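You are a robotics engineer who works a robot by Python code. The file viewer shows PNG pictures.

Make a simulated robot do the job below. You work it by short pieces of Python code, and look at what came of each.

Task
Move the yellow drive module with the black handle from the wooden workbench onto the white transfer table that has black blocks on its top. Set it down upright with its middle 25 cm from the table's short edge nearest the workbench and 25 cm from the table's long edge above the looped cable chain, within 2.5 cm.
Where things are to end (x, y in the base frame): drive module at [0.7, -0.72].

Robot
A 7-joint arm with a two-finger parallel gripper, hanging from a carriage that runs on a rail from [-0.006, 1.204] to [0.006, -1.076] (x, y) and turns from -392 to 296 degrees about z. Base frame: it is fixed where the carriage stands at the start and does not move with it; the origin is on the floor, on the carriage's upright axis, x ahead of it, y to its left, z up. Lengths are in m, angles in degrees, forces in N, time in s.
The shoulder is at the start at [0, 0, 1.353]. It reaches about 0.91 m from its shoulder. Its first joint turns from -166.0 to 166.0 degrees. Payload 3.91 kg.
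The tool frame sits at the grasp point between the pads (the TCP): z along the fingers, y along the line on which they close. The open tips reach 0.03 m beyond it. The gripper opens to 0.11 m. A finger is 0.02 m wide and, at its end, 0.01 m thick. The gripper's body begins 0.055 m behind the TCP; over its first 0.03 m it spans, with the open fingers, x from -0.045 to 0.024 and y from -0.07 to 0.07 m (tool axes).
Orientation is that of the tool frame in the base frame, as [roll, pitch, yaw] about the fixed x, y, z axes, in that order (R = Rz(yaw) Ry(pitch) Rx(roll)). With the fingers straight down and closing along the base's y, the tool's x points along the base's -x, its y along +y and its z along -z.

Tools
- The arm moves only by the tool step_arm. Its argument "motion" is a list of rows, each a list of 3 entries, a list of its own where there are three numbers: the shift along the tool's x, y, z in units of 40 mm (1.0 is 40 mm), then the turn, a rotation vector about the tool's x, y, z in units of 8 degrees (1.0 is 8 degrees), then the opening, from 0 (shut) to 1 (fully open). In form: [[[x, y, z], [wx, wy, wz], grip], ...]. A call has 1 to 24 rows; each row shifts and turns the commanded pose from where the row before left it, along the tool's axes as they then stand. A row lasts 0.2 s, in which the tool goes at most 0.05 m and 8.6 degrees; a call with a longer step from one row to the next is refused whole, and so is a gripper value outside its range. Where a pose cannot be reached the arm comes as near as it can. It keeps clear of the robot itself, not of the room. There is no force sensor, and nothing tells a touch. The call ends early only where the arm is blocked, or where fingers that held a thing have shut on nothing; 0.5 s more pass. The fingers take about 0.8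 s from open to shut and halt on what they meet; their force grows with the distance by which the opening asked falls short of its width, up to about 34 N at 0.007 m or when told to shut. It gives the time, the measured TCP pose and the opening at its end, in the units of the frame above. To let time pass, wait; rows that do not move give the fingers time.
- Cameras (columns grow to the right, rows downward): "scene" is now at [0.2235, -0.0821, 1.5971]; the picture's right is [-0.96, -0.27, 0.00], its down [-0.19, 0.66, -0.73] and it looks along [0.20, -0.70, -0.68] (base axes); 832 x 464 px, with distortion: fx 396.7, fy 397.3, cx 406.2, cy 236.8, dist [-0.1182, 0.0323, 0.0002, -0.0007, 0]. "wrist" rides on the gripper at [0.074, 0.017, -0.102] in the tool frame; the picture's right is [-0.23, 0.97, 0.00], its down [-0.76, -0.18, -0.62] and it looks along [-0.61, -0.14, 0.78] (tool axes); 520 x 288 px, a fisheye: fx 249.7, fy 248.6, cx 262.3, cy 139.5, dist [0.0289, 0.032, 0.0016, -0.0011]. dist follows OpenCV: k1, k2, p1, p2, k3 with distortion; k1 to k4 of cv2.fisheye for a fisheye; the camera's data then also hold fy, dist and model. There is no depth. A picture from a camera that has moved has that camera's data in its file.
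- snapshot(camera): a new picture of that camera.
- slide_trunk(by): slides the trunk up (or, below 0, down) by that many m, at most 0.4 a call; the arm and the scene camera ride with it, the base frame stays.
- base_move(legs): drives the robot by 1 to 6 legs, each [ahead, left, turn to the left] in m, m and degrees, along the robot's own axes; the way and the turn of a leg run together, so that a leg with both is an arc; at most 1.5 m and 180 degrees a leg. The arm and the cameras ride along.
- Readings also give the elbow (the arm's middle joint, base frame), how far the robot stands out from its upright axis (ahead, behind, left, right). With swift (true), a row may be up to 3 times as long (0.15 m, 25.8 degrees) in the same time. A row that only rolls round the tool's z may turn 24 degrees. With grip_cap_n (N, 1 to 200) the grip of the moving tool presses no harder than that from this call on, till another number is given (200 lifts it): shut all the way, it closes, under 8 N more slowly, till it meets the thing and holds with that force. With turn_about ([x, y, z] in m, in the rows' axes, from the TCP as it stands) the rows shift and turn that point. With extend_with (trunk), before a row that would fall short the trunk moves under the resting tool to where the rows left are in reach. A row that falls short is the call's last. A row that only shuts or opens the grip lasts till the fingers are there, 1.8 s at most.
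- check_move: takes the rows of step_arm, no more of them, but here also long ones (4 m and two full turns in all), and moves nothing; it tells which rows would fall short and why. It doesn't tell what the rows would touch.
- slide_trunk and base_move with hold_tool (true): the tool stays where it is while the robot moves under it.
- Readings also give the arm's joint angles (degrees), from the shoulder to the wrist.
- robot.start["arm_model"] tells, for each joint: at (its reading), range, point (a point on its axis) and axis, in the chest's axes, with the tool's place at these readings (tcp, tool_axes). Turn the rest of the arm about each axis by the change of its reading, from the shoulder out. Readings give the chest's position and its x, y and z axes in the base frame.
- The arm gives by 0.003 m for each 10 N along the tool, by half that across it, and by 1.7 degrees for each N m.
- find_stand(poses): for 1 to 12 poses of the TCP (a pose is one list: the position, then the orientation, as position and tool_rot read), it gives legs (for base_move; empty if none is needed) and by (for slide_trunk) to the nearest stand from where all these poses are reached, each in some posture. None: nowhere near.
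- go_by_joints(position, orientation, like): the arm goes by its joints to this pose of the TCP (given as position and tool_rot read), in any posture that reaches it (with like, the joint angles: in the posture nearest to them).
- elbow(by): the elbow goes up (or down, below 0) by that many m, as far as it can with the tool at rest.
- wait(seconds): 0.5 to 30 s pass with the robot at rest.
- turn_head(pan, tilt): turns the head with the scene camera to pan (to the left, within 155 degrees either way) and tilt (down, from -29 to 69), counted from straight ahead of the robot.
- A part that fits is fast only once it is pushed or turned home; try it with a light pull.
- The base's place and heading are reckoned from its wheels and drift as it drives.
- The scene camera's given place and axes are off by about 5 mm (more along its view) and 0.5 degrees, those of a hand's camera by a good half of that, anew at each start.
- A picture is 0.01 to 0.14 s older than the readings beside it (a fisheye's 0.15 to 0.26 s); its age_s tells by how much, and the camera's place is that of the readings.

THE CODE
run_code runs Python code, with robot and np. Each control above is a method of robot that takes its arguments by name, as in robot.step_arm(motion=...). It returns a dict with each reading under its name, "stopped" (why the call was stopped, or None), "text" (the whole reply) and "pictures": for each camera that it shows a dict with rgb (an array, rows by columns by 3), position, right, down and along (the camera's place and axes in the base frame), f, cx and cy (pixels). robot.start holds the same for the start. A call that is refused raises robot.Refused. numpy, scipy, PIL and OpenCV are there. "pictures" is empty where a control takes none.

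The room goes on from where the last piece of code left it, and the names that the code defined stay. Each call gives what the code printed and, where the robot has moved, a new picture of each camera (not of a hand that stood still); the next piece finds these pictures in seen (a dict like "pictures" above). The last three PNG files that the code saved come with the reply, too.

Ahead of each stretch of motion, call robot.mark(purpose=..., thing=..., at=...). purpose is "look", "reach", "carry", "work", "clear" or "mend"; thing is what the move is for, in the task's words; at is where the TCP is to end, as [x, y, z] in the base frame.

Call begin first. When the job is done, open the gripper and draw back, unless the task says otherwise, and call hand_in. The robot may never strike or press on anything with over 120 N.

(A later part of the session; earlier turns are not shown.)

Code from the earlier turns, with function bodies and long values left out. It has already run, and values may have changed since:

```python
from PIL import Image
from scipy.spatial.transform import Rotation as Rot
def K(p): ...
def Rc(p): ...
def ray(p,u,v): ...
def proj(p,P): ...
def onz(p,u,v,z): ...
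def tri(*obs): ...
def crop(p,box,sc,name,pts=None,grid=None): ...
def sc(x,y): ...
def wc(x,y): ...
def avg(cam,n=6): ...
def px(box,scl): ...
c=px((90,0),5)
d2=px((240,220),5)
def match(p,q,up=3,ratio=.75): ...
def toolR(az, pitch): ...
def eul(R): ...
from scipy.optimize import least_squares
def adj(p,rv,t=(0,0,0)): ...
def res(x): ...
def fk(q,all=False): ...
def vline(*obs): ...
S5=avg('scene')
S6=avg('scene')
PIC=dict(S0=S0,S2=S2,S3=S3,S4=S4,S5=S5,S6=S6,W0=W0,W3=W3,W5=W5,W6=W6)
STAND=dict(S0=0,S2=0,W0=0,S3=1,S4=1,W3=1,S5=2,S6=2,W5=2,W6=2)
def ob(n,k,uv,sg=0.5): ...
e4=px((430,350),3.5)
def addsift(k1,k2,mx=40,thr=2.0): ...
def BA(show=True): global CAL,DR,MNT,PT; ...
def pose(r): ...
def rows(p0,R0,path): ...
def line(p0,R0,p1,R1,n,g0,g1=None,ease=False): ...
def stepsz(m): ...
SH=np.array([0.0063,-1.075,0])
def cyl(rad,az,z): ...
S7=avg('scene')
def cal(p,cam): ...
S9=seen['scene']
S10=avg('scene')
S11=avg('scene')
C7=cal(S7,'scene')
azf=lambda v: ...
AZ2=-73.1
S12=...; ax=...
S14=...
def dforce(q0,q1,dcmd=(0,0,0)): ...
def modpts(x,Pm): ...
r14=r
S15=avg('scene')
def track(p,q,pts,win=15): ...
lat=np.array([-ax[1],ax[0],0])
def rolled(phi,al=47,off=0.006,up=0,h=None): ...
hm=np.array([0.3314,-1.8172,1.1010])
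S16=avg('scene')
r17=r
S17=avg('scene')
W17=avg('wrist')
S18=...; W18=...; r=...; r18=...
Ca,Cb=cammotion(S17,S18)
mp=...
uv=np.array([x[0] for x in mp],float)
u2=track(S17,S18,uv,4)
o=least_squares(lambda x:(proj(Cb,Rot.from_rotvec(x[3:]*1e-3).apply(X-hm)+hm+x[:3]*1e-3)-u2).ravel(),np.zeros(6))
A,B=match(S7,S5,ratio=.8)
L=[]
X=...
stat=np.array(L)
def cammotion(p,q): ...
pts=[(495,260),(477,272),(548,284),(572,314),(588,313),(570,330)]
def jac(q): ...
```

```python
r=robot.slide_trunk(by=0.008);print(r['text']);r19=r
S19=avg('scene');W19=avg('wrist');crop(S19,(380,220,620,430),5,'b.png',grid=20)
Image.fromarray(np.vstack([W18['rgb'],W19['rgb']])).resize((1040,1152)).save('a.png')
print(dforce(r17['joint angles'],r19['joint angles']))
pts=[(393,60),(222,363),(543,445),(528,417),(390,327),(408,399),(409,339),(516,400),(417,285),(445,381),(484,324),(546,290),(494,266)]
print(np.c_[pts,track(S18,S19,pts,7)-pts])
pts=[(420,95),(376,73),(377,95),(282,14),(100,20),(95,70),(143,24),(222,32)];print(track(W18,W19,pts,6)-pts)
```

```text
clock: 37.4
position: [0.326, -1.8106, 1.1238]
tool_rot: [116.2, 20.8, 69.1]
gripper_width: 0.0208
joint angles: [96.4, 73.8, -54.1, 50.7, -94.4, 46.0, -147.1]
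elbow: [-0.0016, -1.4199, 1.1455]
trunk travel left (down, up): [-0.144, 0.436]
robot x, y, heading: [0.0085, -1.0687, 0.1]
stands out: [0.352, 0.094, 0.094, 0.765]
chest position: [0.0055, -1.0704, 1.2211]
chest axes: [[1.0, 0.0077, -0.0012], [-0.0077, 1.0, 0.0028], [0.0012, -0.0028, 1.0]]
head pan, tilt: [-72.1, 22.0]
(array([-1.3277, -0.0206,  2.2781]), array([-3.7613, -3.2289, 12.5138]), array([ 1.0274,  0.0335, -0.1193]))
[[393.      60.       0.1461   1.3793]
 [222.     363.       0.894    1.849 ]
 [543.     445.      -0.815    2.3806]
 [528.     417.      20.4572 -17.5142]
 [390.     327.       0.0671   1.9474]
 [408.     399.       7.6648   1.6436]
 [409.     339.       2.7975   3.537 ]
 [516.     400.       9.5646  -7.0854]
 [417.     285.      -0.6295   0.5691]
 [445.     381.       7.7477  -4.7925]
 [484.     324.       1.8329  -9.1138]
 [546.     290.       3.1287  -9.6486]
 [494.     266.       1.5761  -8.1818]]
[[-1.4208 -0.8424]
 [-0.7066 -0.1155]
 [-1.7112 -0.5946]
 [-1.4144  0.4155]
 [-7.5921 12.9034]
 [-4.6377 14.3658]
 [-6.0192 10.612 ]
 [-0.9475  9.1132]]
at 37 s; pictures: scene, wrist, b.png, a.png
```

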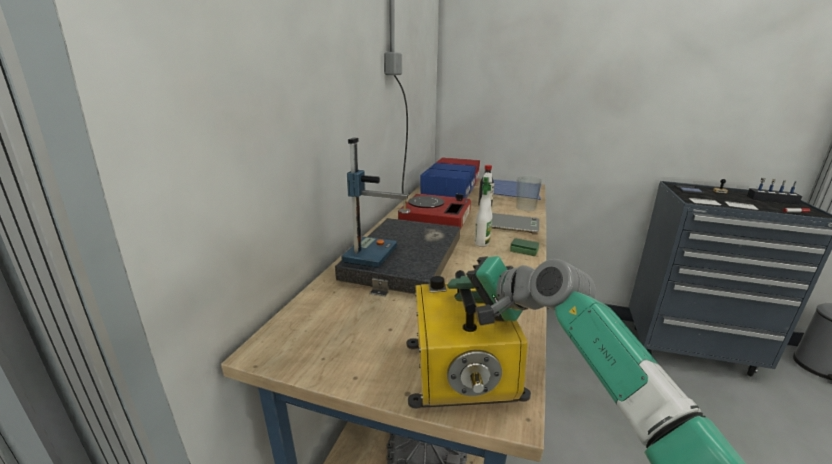

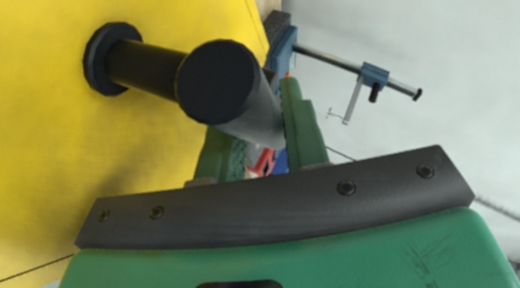

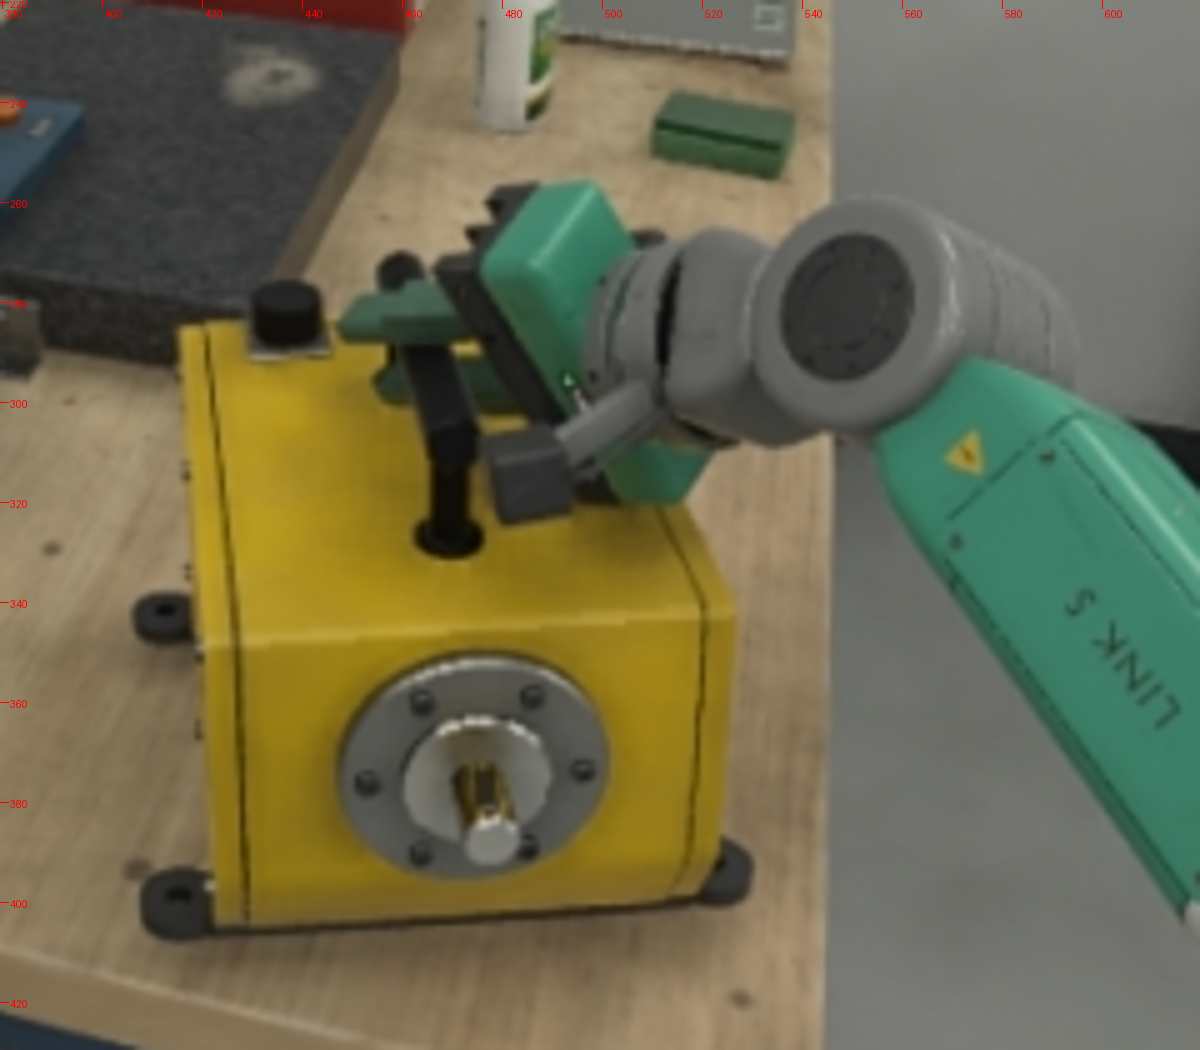

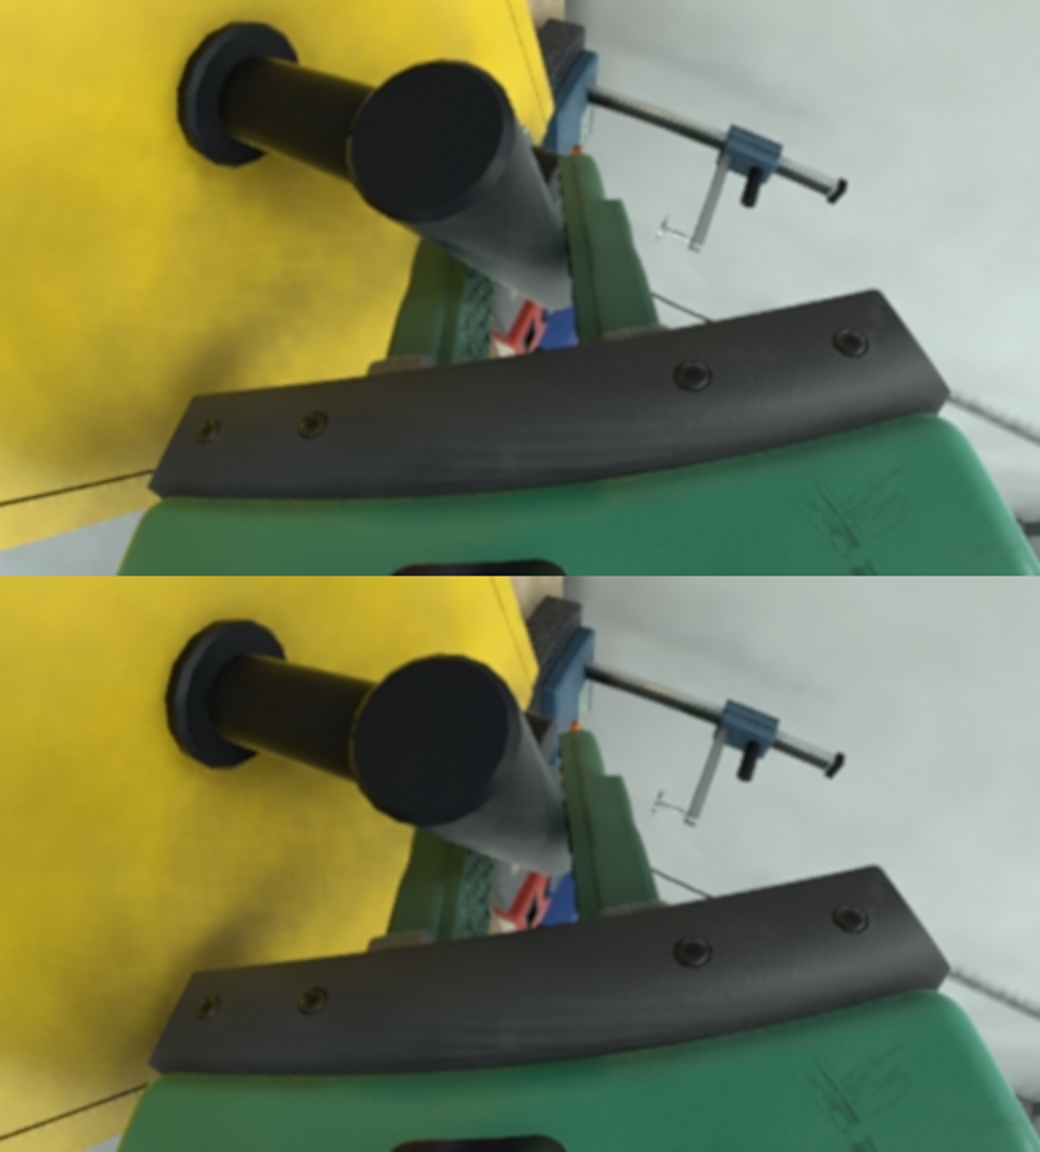

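```python
r=robot.slide_trunk(by=0.03);print(r['text']);r20=r
S20=avg('scene');W20=avg('wrist');crop(S20,(380,220,620,430),5,'b.png',grid=20)
Image.fromarray(np.vstack([W19['rgb'],W20['rgb']])).resize((1040,1152)).save('a.png')
wp=[(110,24),(88,78),(135,30),(222,41),(178,85),(190,110)];print(track(W19,W20,wp,8)-wp)
pts=[(415,400),(412,343),(525,393),(417,285),(453,376),(486,315)]
print(np.c_[pts,track(S19,S20,pts,5)-pts])
```

```text
clock: 38.5
position: [0.3254, -1.8087, 1.1516]
tool_rot: [116.0, 21.0, 69.1]
gripper_width: 0.0208
joint angles: [96.6, 73.3, -54.2, 51.2, -94.6, 45.5, -147.3]
elbow: [-0.0012, -1.4201, 1.1709]
trunk travel left (down, up): [-0.174, 0.406]
robot x, y, heading: [0.0084, -1.0687, 0.1]
stands out: [0.352, 0.096, 0.094, 0.764]
chest position: [0.005, -1.0701, 1.2518]
chest axes: [[1.0, 0.0077, -0.0014], [-0.0076, 1.0, 0.0033], [0.0014, -0.0033, 1.0]]
head pan, tilt: [-72.1, 22.0]
[[ 0.7814  0.257 ]
 [-0.249   0.0526]
 [-0.3239  0.0646]
 [ 0.1729  0.7506]
 [ 0.0135 -1.2543]
 [-0.0477  0.6283]]
[[415.     400.       0.4929   1.2901]
 [412.     343.       0.0503   0.8977]
 [525.     393.       0.0595   0.9227]
 [417.     285.      -0.2316   1.1231]
 [453.     376.       0.1629   1.964 ]
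 [486.     315.      -0.4503   3.0388]]
at 38 s; pictures: scene, wrist, b.png, a.png
```

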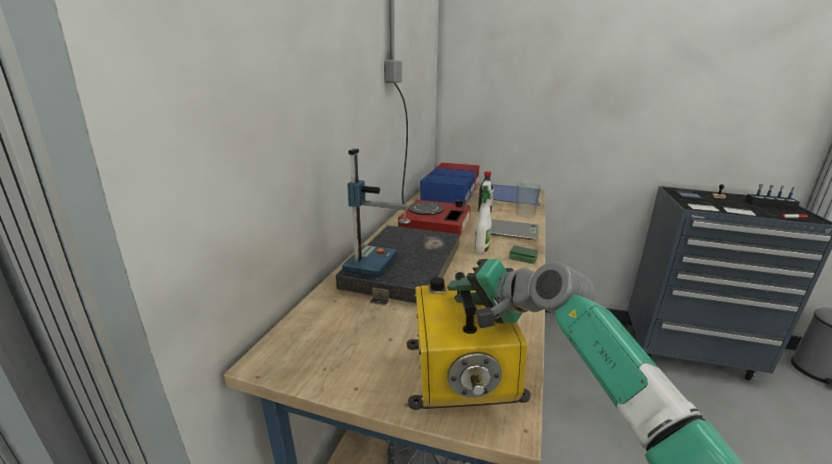

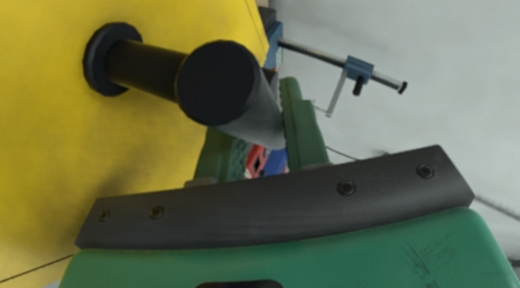

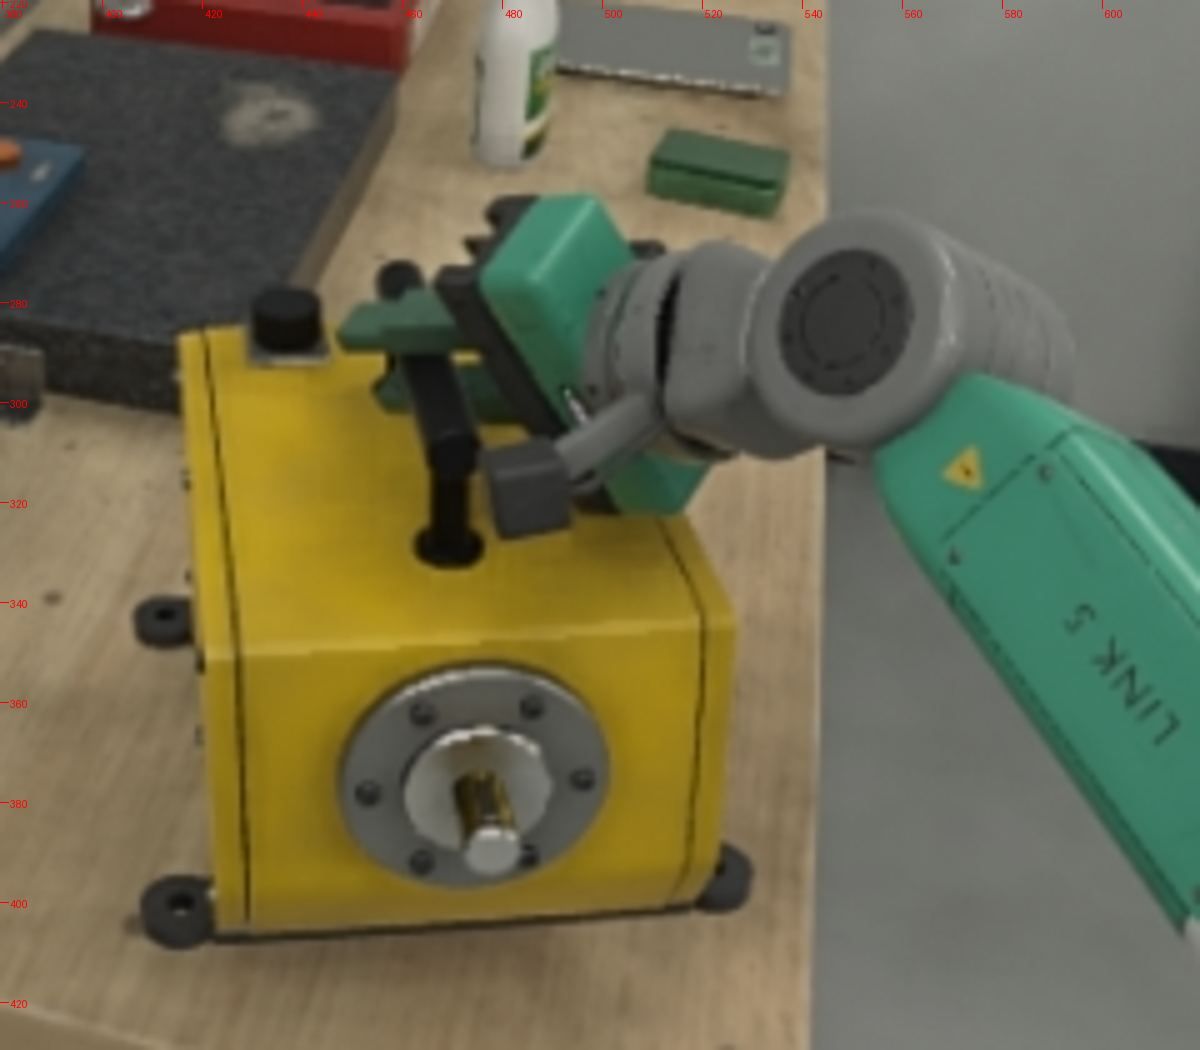

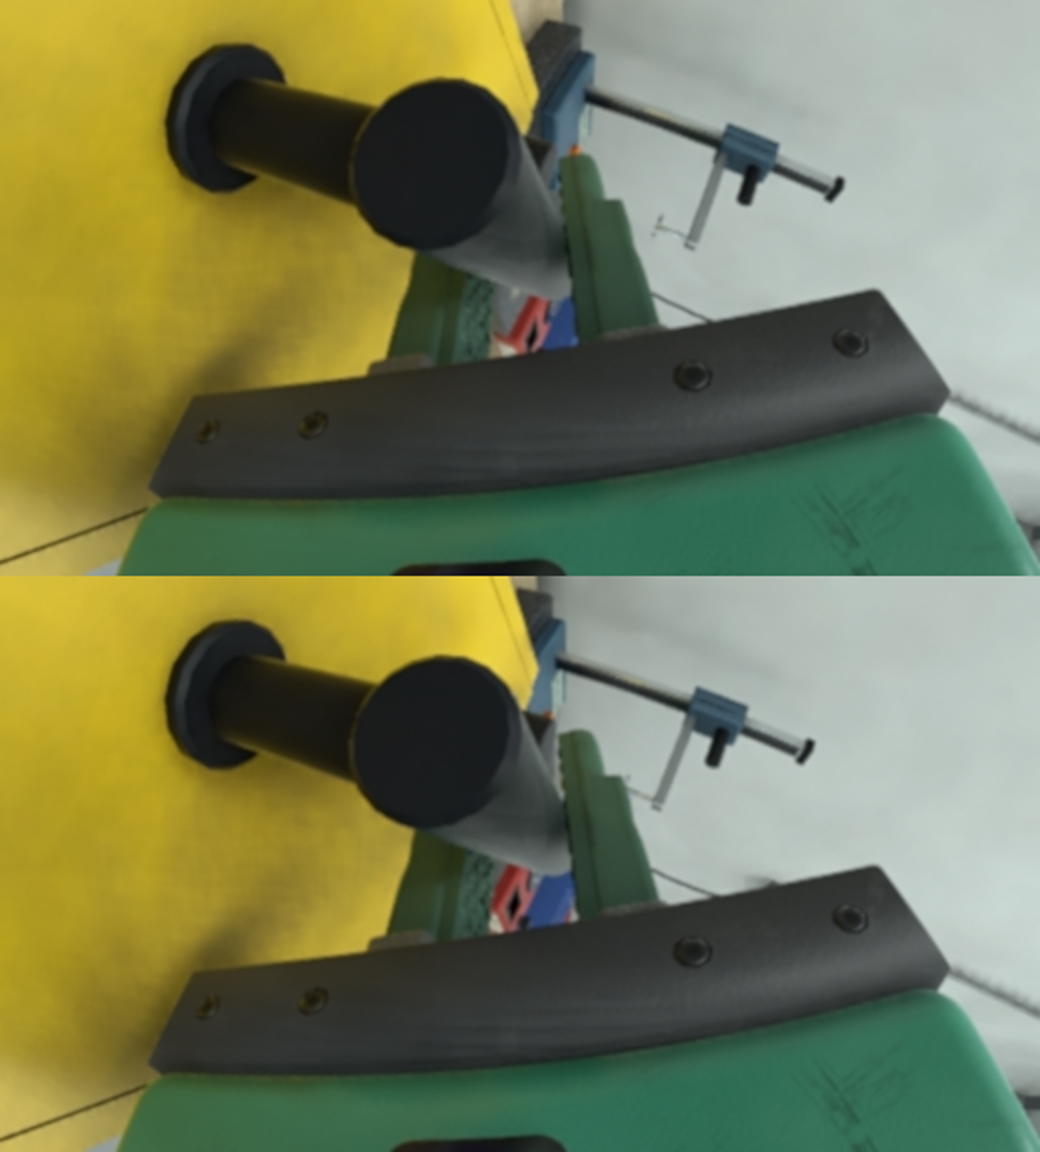

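```python
e16=px((380,220),5);C16=cal(S16,'scene')
f16=dict(BL=((183,302),1.055),FL=((181,640),1.055),FR=((711,645),1.055),fL=((143,867),.909),fBL=((151,576),.909),b1=((333,782),1.0),b4=((547,785),1.0),b2=((393,711),1.0325),b3=((502,712),1.0325),b6=((381,854),.9675),sh=((450,852),1.0),pF=((433,544),1.058))
Rm0=np.array([ax,lat,[0,0,1]]).T
MP={n:Rm0.T@(onz(C16,*e16(*v[0]),v[1])-hm) for n,v in f16.items()}
for n in MP: print(n,MP[n])
f20=dict(BL=(179,333),FL=(203,654),FR=(734,617),fL=(180,903),fBL=(164,614),b1=(368,794),b4=(582,779),b2=(423,713),b3=(532,707),b6=(421,862),sh=(492,851),pF=(449,546))
pT,RT=pose(r20);p16,R16=pose(r17);hb=pT+RT@(R16.T@(hm-p16));C20=cal(S20,'scene')
def rs(x):
    Rm=Rot.from_euler('xyz',x[3:],degrees=True)
    return np.r_[(proj(C20,Rm.apply([MP[n] for n in f20])+x[:3])-[e16(*f20[n]) for n in f20]).ravel()/.3,(x[:3]-hb)/.002]
o=least_squares(rs,np.r_[hb,0,0,AZ2]);print(o.x,hb,np.std(o.fun));xm=o.x
robot.mark(purpose="look",thing="white transfer table",at=pT.tolist())
r=robot.turn_head(pan=32,tilt=45);S21=avg('scene');print(r['text'],S21['position'])
crop(S21,(100,40,740,464),2.2,'a.png',pts=proj(cal(S21,'scene'),[[.7,-.72,1.086],[.45,-.97,1.086],[.97,-.97,1.086],[.45,-.5,1.086]]),grid=20)
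```

```text
BL [ 0.117   0.0887 -0.046 ]
FL [-0.1192  0.0891 -0.046 ]
FR [-0.1195 -0.0893 -0.046 ]
fL [-0.0734  0.1016 -0.192 ]
fBL [ 0.1149  0.1015 -0.192 ]
b1 [-0.1255  0.0359 -0.101 ]
b4 [-0.1262 -0.038  -0.101 ]
b2 [-0.1269  0.0174 -0.0685]
b3 [-0.127  -0.0194 -0.0685]
b6 [-0.1257  0.0173 -0.1335]
sh [-0.1585 -0.0006 -0.101 ]
pF [-0.0667 -0.001  -0.043 ]
[  0.3296  -1.8111   1.1501  -3.3966   2.7937 -70.747 ] [ 0.3278 -1.8122  1.1495] 0.9215390275456745
clock: 40.7
position: [0.3259, -1.8087, 1.1521]
tool_rot: [115.9, 21.3, 69.1]
gripper_width: 0.0208
joint angles: [96.7, 73.2, -54.3, 51.5, -94.8, 45.3, -147.3]
elbow: [0.0002, -1.4206, 1.1725]
trunk travel left (down, up): [-0.174, 0.406]
robot x, y, heading: [0.0084, -1.0687, 0.1]
stands out: [0.352, 0.096, 0.131, 0.764]
chest position: [0.0051, -1.0703, 1.2519]
chest axes: [[1.0, 0.0077, -0.0013], [-0.0077, 1.0, 0.0031], [0.0013, -0.0031, 1.0]]
head pan, tilt: [31.9, 45.1] [ 0.2758 -1.0238  1.4935]
at 41 s; pictures: scene, wrist, a.png
```

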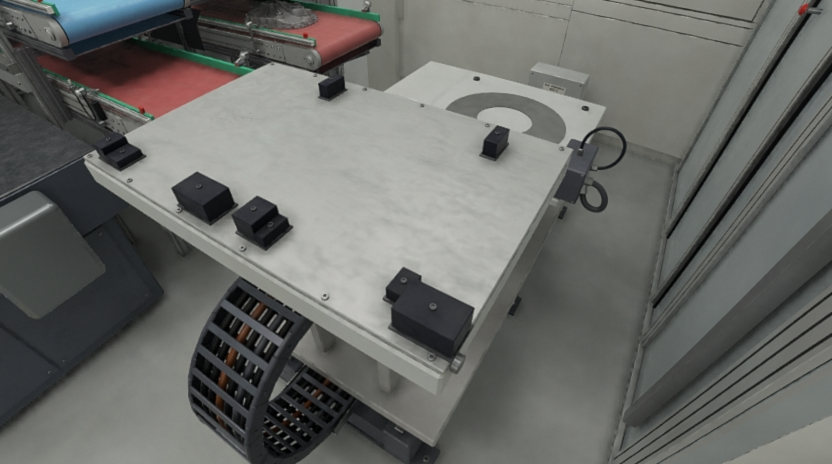

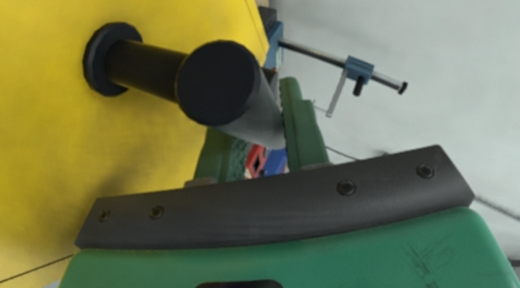

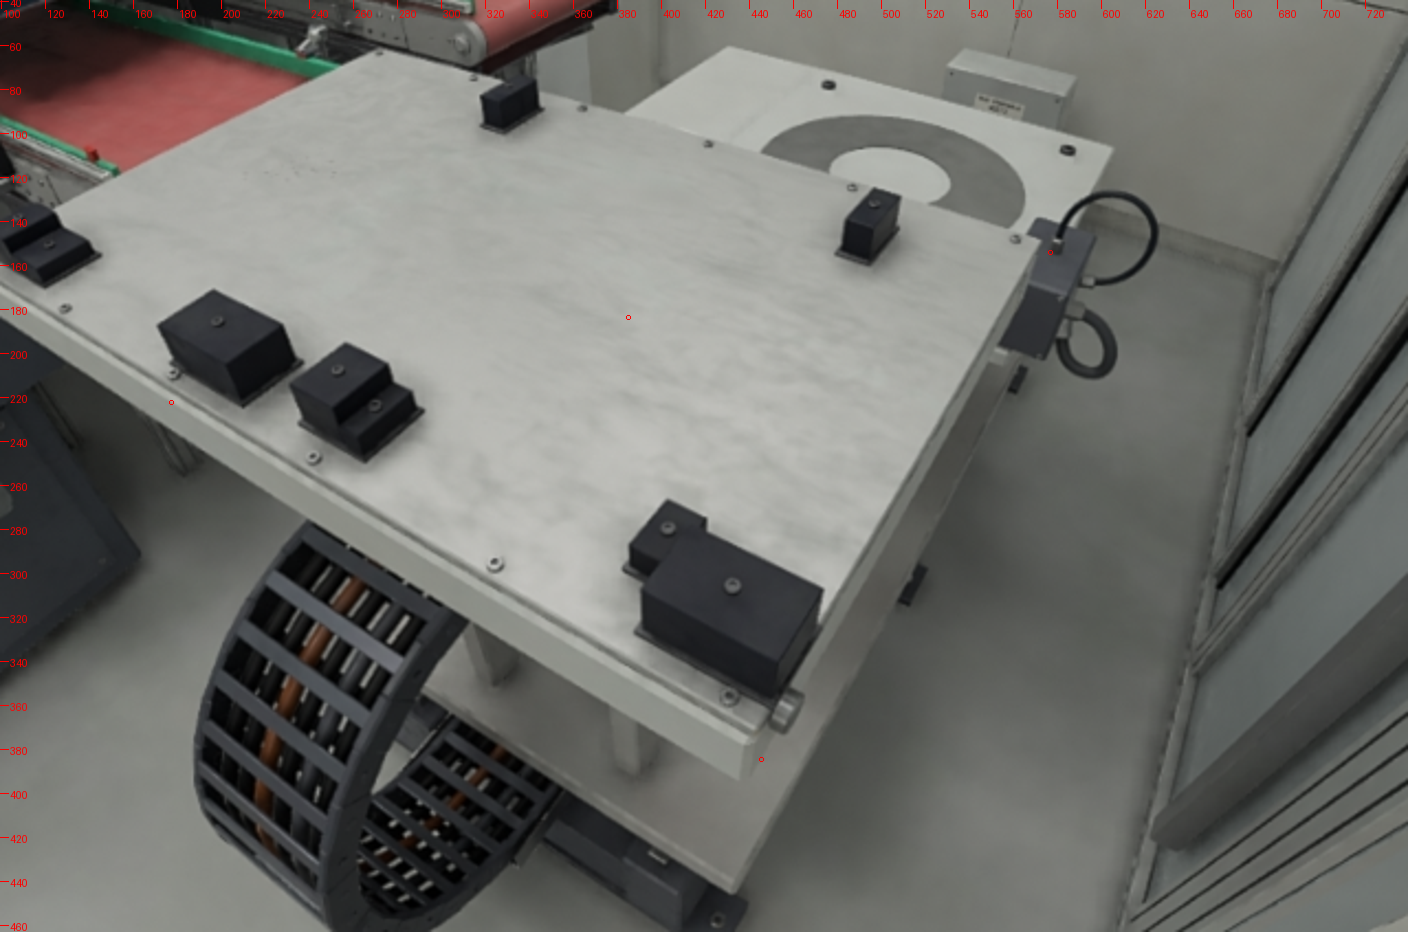

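```python
e21=px((100,40),2.2);PIC['S21']=S21;STAND['S21']=2
for n,p in dict(screw2=(65,308),screw3=(173,373),b2=(49,244),b3=(217,321),big=(732,585),small=(668,527),screwF2=(473,77),screwF1=(379,53),screwF3=(582,108),screwF6=(1015,238),screw6=(729,695),screw4=(313,457),sb2=(623,569),fb1=(511,86)).items(): ob(n,'S21',e21(*p),0.6)
ob('screwF1','S4',e4(877,90));ob('screwF3','S0',(115,217));ob('screwF6','S2',d2(166,235));ob('screw6','W3',c(177,106));ob('screw4','W0',wc(104,386));ob('fb1','S0',(108,223.7))
MNT_old=MNT
BA()
for k in ('S21',):
    C=CAL[k];zt=np.mean([PT[n][2] for n in PT if n.startswith('screw')])-0.003;print(zt)
    print([onz(C,*e21(*p),zt) for p in [(748,724),(1033,238),(375,48)]])
    print('far block',[onz(C,*e21(*p),zt) for p in [(835,255),(868,265),(899,230)]])
print('frame foot',[onz(C,*p,0) for p in [(608,452),(640,345),(668,215)]])
crop(S21,(380,280,500,400),8,'a.png',grid=10);crop(S21,(480,110,600,230),8,'b.png',grid=10)
```

```text
scene [-0.4068  0.229  -0.24  ] [ 0.0047  0.0026 -0.0013] wrist [-0.299   0.2164  0.0711] [0.0004 0.0022 0.0001] drift [[-0.0008 -0.0002  0.0014]
 [-0.0015  0.0042  0.0015]] rms 0.5815922367008186
footL [ 0.4738 -1.8666  0.9077] +- [0.0033 0.0095 0.0048] {'S3': 0.2, 'S2': 0.3, 'W5': 0.2, 'S7': 0.1}
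footR [ 0.2674 -1.8977  0.9032] +- [0.003  0.0125 0.0068] {'S3': 0.2, 'S2': 0.2, 'S7': 0.3}
topFL [ 0.4547 -1.8238  1.0546] +- [0.0029 0.0056 0.0018] {'S3': 0.2, 'S2': 0.7, 'S6': 0.2, 'W7': 0.5, 'S7': 0.1}
topFR [ 0.2758 -1.8436  1.055 ] +- [0.0027 0.0059 0.0018] {'S3': 0.2, 'S2': 0.5, 'S6': 0.3, 'W7': 0.2}
topBL [ 0.4806 -2.0501  1.0589] +- [0.0037 0.0102 0.004 ] {'S3': 0.1, 'S2': 0.2, 'S6': 0.3, 'S5': 0.2}
topBR [ 0.3002 -2.0733  1.0574] +- [0.0033 0.0107 0.0043] {'S3': 0.5, 'S2': 0.1, 'S6': 0.3, 'S5': 0.1}
postF [ 0.3714 -1.8855  1.0584] +- [0.0029 0.0062 0.0018] {'S3': 0.1, 'S2': 0.3, 'S6': 0.1, 'W7': 0.3}
hfar [ 0.3846 -2.0097  1.1119] +- [0.0031 0.0066 0.0019] {'S3': 0.2, 'S2': 0.3, 'S6': 0.2, 'S5': 0.1, 'W7': 0.6}
bolt1 [ 0.4015 -1.8217  0.9999] +- [0.003  0.0087 0.0038] {'S6': 0.2, 'S3': 0.1, 'S2': 0.3, 'W5': 0.3, 'S7': 0.3}
bolt2 [ 0.3824 -1.8189  1.035 ] +- [0.0033 0.011  0.0053] {'S6': 0.1, 'S3': 0.1, 'S2': 0.1}
bolt3 [ 0.3447 -1.8161  1.0389] +- [0.0031 0.0114 0.0055] {'S6': 0.1, 'S3': 0.1, 'S2': 0.1}
bolt4 [ 0.328  -1.8273  1.0015] +- [0.003  0.0113 0.0057] {'S6': 0.0, 'S3': 0.1, 'S2': 0.0}
shaft [ 0.3606 -1.7913  1.0031] +- [0.0028 0.0086 0.0039] {'S6': 0.7, 'S3': 0.4, 'S2': 0.5, 'W5': 0.6, 'S7': 0.1}
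hnear [ 0.3704 -1.8763  1.1021] +- [0.0028 0.0057 0.0017] {'S6': 0.5, 'S3': 0.2, 'S2': 0.7, 'W7': 0.2, 'S7': 0.3}
bolt6 [ 0.3833 -1.8234  0.9685] +- [0.0029 0.0088 0.0041] {'W5': 0.5, 'S3': 0.1, 'S2': 0.3, 'S6': 0.4, 'S7': 0.1}
footBR [ 0.2846 -2.0375  0.9319] +- [0.0059 0.0818 0.0466] {'S6': 0.1, 'S3': 0.8}
benchC [ 0.8404 -1.6815  0.895 ] +- [0.0073 0.0132 0.0092] {'W5': 0.4, 'W3': 1.3, 'S2': 0.6}
screw2 [ 0.4628 -0.3296  1.0938] +- [0.0014 0.0019 0.0025] {'S0': 0.0, 'W0': 0.1, 'S21': 0.1}
screw3 [ 0.4633 -0.481   1.095 ] +- [0.0015 0.0025 0.0024] {'S0': 0.2, 'W0': 0.2, 'S21': 0.1}
b1 [ 0.4951 -0.2237  1.1284] +- [0.0015 0.0015 0.0028] {'S0': 0.2, 'W0': 0.1, 'S4': 0.3}
b2 [ 0.4957 -0.2622  1.1132] +- [0.0015 0.0017 0.0026] {'S0': 0.2, 'W0': 0.2, 'S21': 0.2}
b3 [ 0.4962 -0.5106  1.132 ] +- [0.0016 0.0026 0.0023] {'S0': 0.2, 'W0': 0.3, 'S21': 0.0}
b1c [ 0.5222 -0.2036  1.0959] +- [0.0021 0.0018 0.0042] {'S0': 0.5, 'W0': 0.5}
b3c [ 0.523  -0.4675  1.0954] +- [0.0022 0.0037 0.0041] {'S0': 0.1, 'W0': 0.1}
screw1 [ 0.4626 -0.1785  1.0934] +- [0.0016 0.0014 0.0032] {'S4': 0.2, 'S0': 0.2}
screwF2 [ 0.9524 -0.3283  1.0952] +- [0.0037 0.0024 0.0028] {'S4': 0.4, 'S0': 0.4, 'S21': 0.4}
big [ 0.4975 -0.9169  1.1375] +- [0.0018 0.0039 0.0023] {'W3': 0.2, 'S2': 0.3, 'S21': 0.2}
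small [ 0.5222 -0.8632  1.1204] +- [0.0018 0.0037 0.0024] {'W3': 0.2, 'S2': 0.2, 'S21': 0.1}
sb1 [ 0.5443 -0.8466  1.0968] +- [0.002  0.004  0.0031] {'W3': 0.1, 'S2': 0.1}
sb2 [ 0.5001 -0.8478  1.0961] +- [0.0017 0.0036 0.0025] {'W3': 0.3, 'S2': 0.3, 'S21': 0.1}
box [ 0.8308 -2.8006  1.5431] +- [0.0079 0.0188 0.0038] {'W7': 0.7, 'S7': 0.2, 'S3': 0.3, 'S5': 0.2}
screwF1 [ 0.9514 -0.1779  1.0954] +- [0.0051 0.0037 0.0038] {'S21': 0.2, 'S4': 0.1}
screwF3 [ 0.9528 -0.4794  1.0946] +- [0.0036 0.0028 0.0027] {'S21': 0.2, 'S0': 0.2}
screwF6 [ 0.9538 -0.9337  1.0972] +- [0.004  0.0043 0.0026] {'S21': 0.2, 'S2': 0.2}
screw6 [ 0.4653 -0.936   1.0958] +- [0.0018 0.0039 0.0027] {'S21': 0.1, 'W3': 0.1}
screw4 [ 0.4641 -0.6324  1.0945] +- [0.0016 0.0031 0.0025] {'S21': 0.1, 'W0': 0.2}
fb1 [ 0.9009 -0.4327  1.1282] +- [0.0034 0.0026 0.0026] {'S21': 0.2, 'S0': 0.1}
1.0919998709486363
[array([ 0.4586, -0.951 ,  1.092 ]), array([ 0.9714, -0.9458,  1.092 ]), array([ 0.9652, -0.1548,  1.092 ])]
far block [array([ 0.8508, -0.8138,  1.092 ]), array([ 0.8526, -0.8423,  1.092 ]), array([ 0.9163, -0.8438,  1.092 ])]
frame foot [array([ 0.9929, -1.4315,  0.    ]), array([ 1.5077, -1.4461,  0.    ]), array([ 2.5026, -1.4459,  0.    ])]
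at 41 s; pictures: a.png, b.png
```

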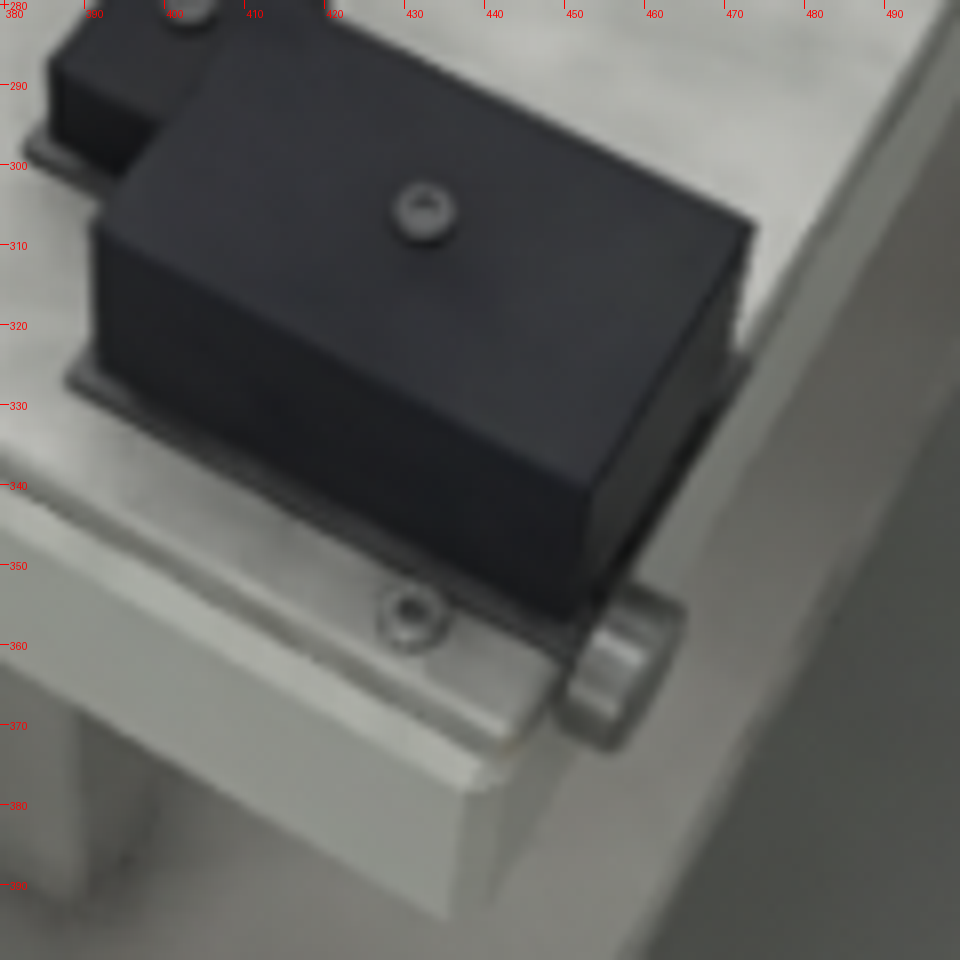

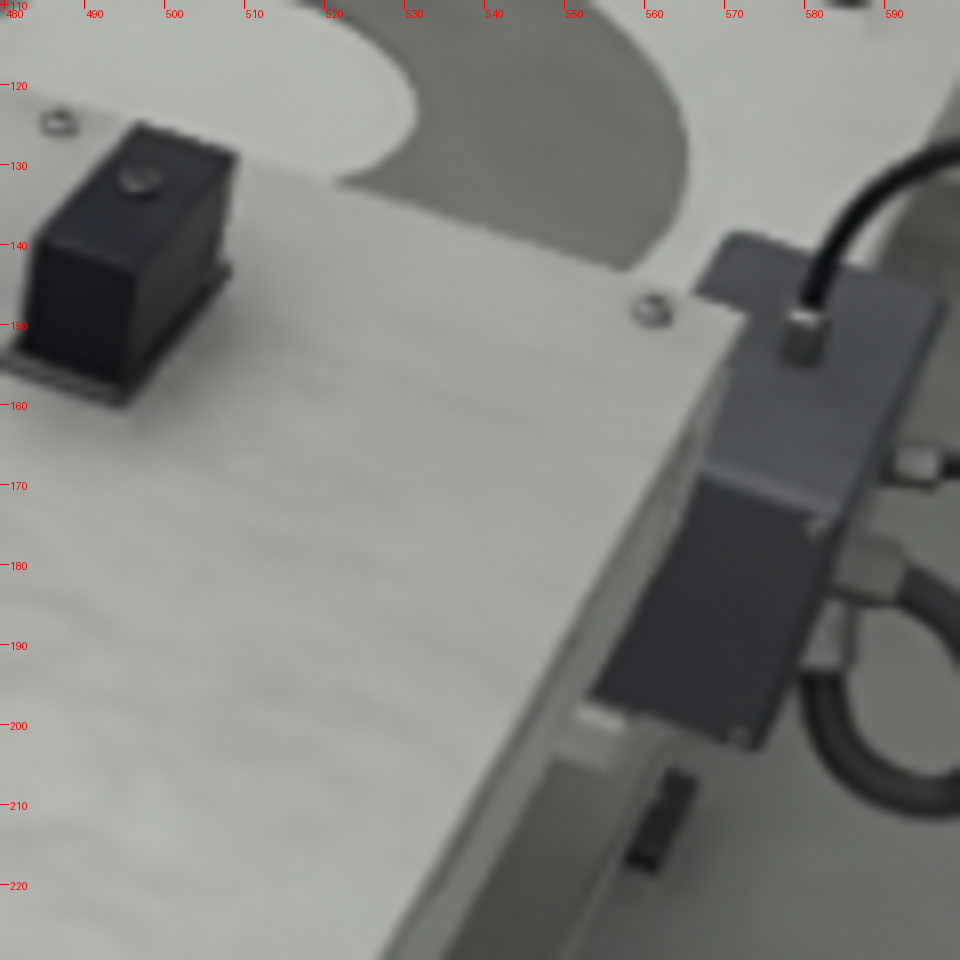

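```python
p0,R0=pose(r);Rm=Rot.from_euler('xyz',xm[3:],degrees=True).as_matrix()
hT=RT.T@(xm[:3]-pT);RmT=RT.T@Rm;h0=p0+R0@hT;print('bar middle in tool',hT)
TG=np.array([0.702,-0.720]);psi0=xm[5]
def carrypose(h,psi,roll=3.0,pitch=0):
    a0_=np.array([np.cos(np.radians(psi0)),np.sin(np.radians(psi0)),0]);l0=np.array([-a0_[1],a0_[0],0])
    R=Rot.from_euler('z',psi-psi0,degrees=True).as_matrix()@Rot.from_rotvec(l0*np.radians(pitch)).as_matrix()@Rot.from_rotvec(a0_*np.radians(roll)).as_matrix()@RC0
    return h-R@hT,R,0
RC0=R0.copy();th0=azf(h0-SH);rh0=np.linalg.norm((h0-SH)[:2]);th2=azf(TG-SH[:2]);rh2=np.linalg.norm(TG-SH[:2]);th1=-21;rh1=0.67
cs=lambda t:0.5-0.5*np.cos(np.pi*np.clip(t,0,1))
path1=[];path2=[]
for i in range(1,25):
    t=i/24;e=cs(t)
    path1.append(carrypose(cyl(rh1+(rh0-rh1)*(1-e)**2,th0+(th1-th0)*e,h0[2]+(1.39-h0[2])*(1-(1-e)**1.5)),psi0+(-35-psi0)*e,3*cs(t*3.5)))
    path2.append(carrypose(cyl(rh1+(rh2-rh1)*e**2,th1+(th2-th1)*e,1.39-0.035*e**4),-35+35*e))
m1=rows(p0,R0,path1);m2=rows(*path1[-1][:2],path2);print(stepsz(m1),stepsz(m2))
print(robot.check_move(motion=m1)['text'])
print(robot.check_move(motion=rows(p0,R0,path1[2::3]+path2[1::2]+[carrypose(np.r_[TG,1.29],0,3.4,-2.8)]))['text'])
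box=np.array([[s_,l_,h_] for s_ in(-.12,.13) for l_ in(-.117,.117) for h_ in(-.2,-.046)])
for p,R,_ in (path1+path2)[3::4]:
    Bx=(R@RmT@box.T).T+p+R@hT;print(p,'low',Bx[:,2].min().round(3),'wall corner',np.linalg.norm(Bx[:,:2]-[.86,-1.5],axis=1).min().round(3),'xmax',Bx[:,0].max().round(3),'ymax',Bx[:,1].max().round(3))
```

```text
bar middle in tool [-0.0002  0.0005  0.005 ]
(np.float64(0.0416170016841239), np.float64(2.3329592305109172)) (np.float64(0.039011028911747764), np.float64(2.2842083638509125))
every row is in reach
every row is in reach
[ 0.3564 -1.7752  1.1756] low 0.966 wall corner 0.454 xmax 0.515 ymax -1.617
[ 0.4299 -1.6835  1.2358] low 1.028 wall corner 0.357 xmax 0.598 ymax -1.517
[ 0.5108 -1.5595  1.3067] low 1.099 wall corner 0.197 xmax 0.686 ymax -1.388
[ 0.5748 -1.4374  1.3614] low 1.154 wall corner 0.122 xmax 0.753 ymax -1.265
[ 0.6139 -1.3484  1.3872] low 1.179 wall corner 0.181 xmax 0.791 ymax -1.179
[ 0.627  -1.3156  1.3913] low 1.183 wall corner 0.191 xmax 0.803 ymax -1.147
[ 0.64   -1.2805  1.3913] low 1.183 wall corner 0.178 xmax 0.815 ymax -1.113
[ 0.6702 -1.182   1.3912] low 1.183 wall corner 0.199 xmax 0.841 ymax -1.021
[ 0.6986 -1.0402  1.3892] low 1.181 wall corner 0.319 xmax 0.86 ymax -0.89
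[ 0.7096 -0.8877  1.3803] low 1.172 wall corner 0.481 xmax 0.858 ymax -0.752
[ 0.7039 -0.7685  1.3648] low 1.157 wall corner 0.612 xmax 0.84 ymax -0.644
[ 0.6983 -0.7232  1.3563] low 1.148 wall corner 0.663 xmax 0.83 ymax -0.603
at 41 s; pictures: scene, wrist
```

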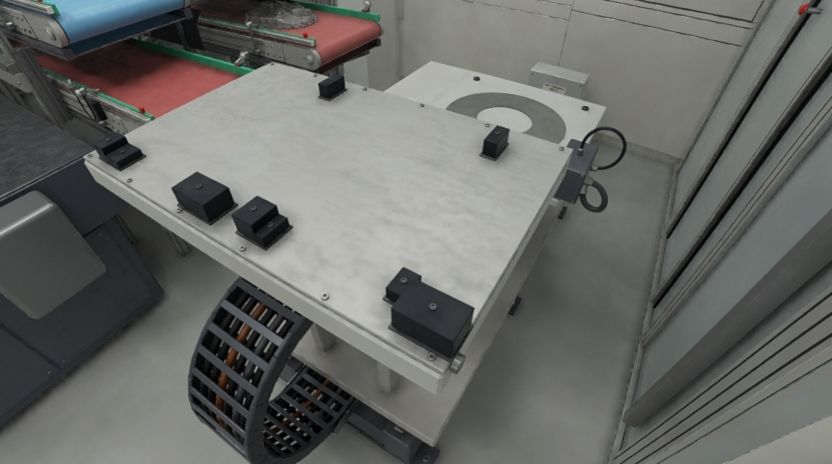

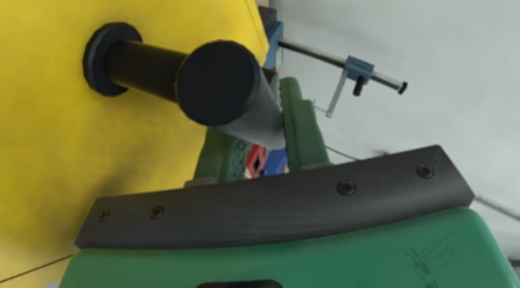

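```python
robot.mark(purpose="carry",thing="yellow drive module",at=[0.698,-0.723,1.293])
r=robot.step_arm(motion=m1);print(path1[-1][0],r['text'])
W22=avg('wrist');print(track(W20,W22,wp,8)-wp)
Image.fromarray(np.vstack([W20['rgb'],W22['rgb']])).resize((1040,1152)).save('a.png')
```

```text
[ 0.627  -1.3156  1.3913] clock: 47.0
position: [0.6281, -1.3192, 1.3907]
tool_rot: [114.2, 20.1, 104.1]
gripper_width: 0.0208
joint angles: [71.3, 93.1, -58.8, 88.0, -102.6, 55.3, -97.9]
elbow: [0.1515, -1.3938, 1.2913]
joints allow a turn about the tool's z of: [310.0, -70.0]
trunk travel left (down, up): [-0.174, 0.406]
robot x, y, heading: [0.0084, -1.0687, 0.1]
stands out: [0.657, 0.094, 0.129, 0.392]
chest position: [0.0032, -1.0716, 1.2525]
chest axes: [[1.0, 0.0077, -0.0027], [-0.0077, 1.0, 0.0011], [0.0027, -0.0011, 1.0]]
head pan, tilt: [32.0, 45.1]
[[ 2.0313  5.8333]
 [-2.0413  7.3369]
 [-3.267   5.6375]
 [ 5.6969  7.1967]
 [ 0.5545  5.1762]
 [ 1.2879  8.8966]]
at 47 s; pictures: scene, wrist, a.png
```

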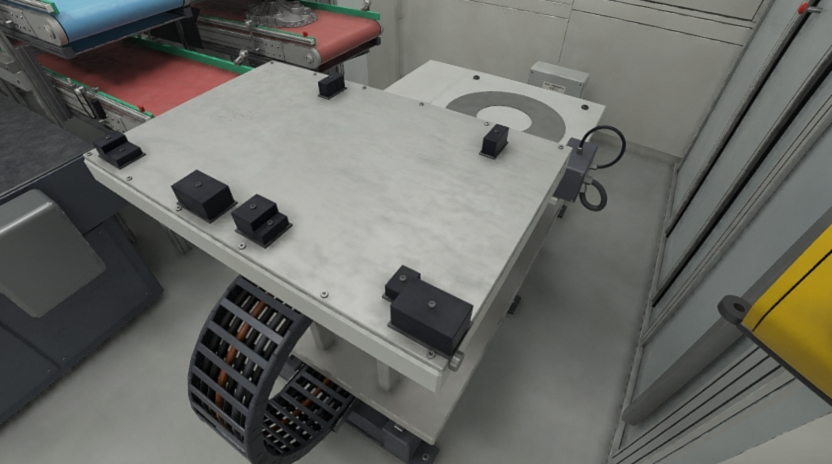

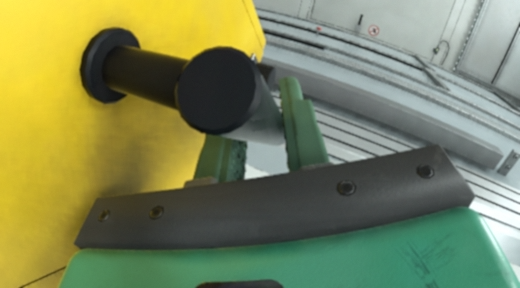

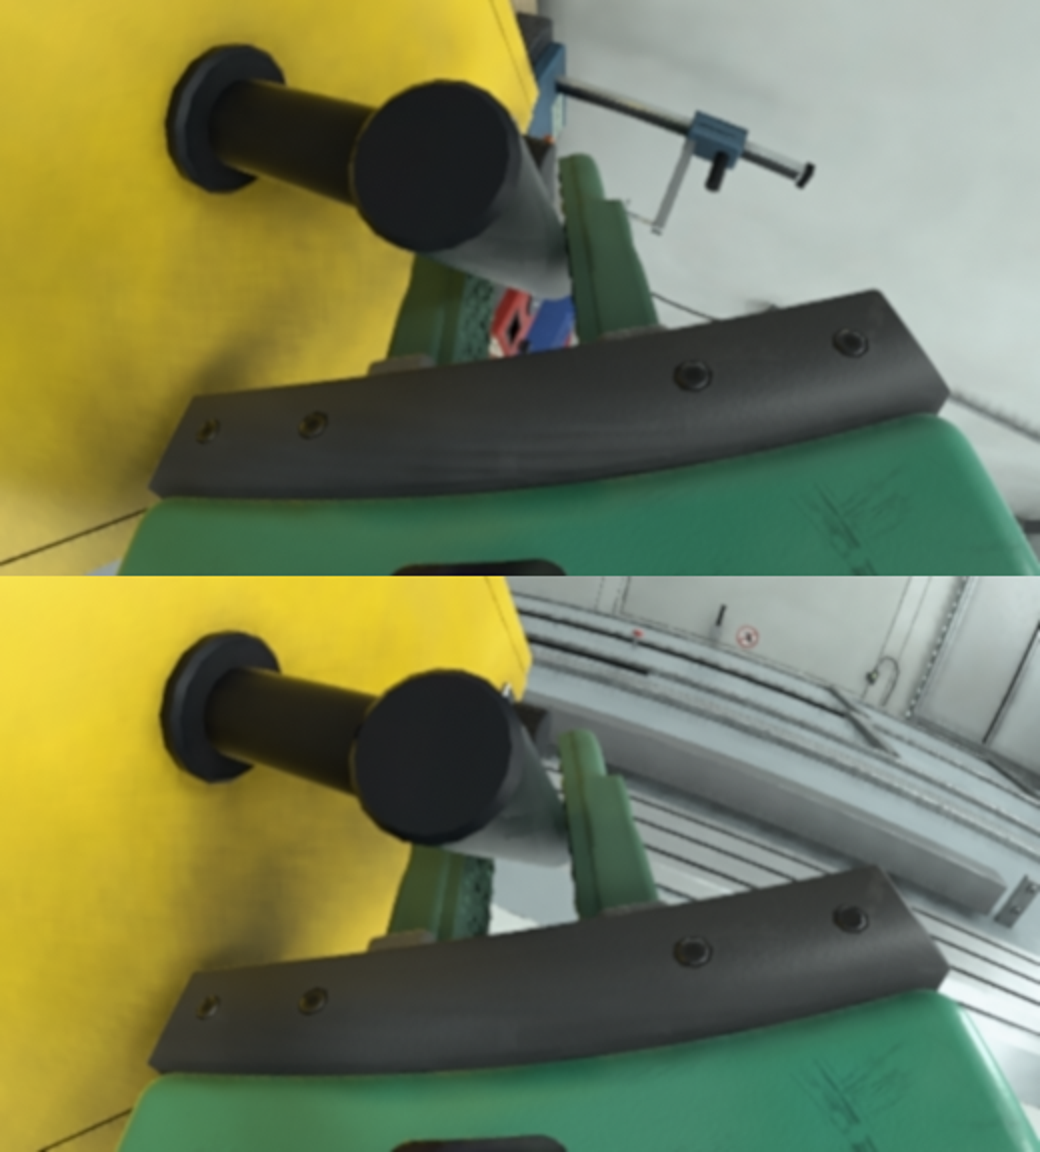

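```python
chk=robot.check_move(motion=m2)['text'];print(chk)
if 'every row is in reach' in chk:
    r=robot.step_arm(motion=m2);print(path2[-1][0],r['text'])
    S23=avg('scene');W23=avg('wrist');print(track(W22,W23,wp,8)-wp)
    crop(S23,(240,0,540,260),4.5,'a.png',grid=20)
```

```text
every row is in reach
[ 0.6983 -0.7232  1.3563] clock: 53.1
position: [0.6998, -0.7267, 1.3497]
tool_rot: [114.4, 19.8, 139.3]
gripper_width: 0.0208
joint angles: [11.2, 97.7, -71.0, 67.8, -112.8, 46.6, -88.3]
elbow: [0.3576, -1.1034, 1.3096]
joints allow a turn about the tool's z of: [290.0, -90.0]
trunk travel left (down, up): [-0.174, 0.406]
robot x, y, heading: [0.0084, -1.0687, 0.1]
stands out: [0.725, 0.094, 0.375, 0.115]
chest position: [0.004, -1.0752, 1.2522]
chest axes: [[1.0, 0.0077, -0.003], [-0.0077, 1.0, -0.0014], [0.0029, 0.0015, 1.0]]
head pan, tilt: [32.0, 45.1]
[[-0.5224  2.0851]
 [-0.2331  1.9014]
 [-1.6495  1.1638]
 [-1.1414  4.1871]
 [ 0.3486  6.3782]
 [ 0.0161  3.5867]]
at 53 s; pictures: scene, wrist, a.png
```

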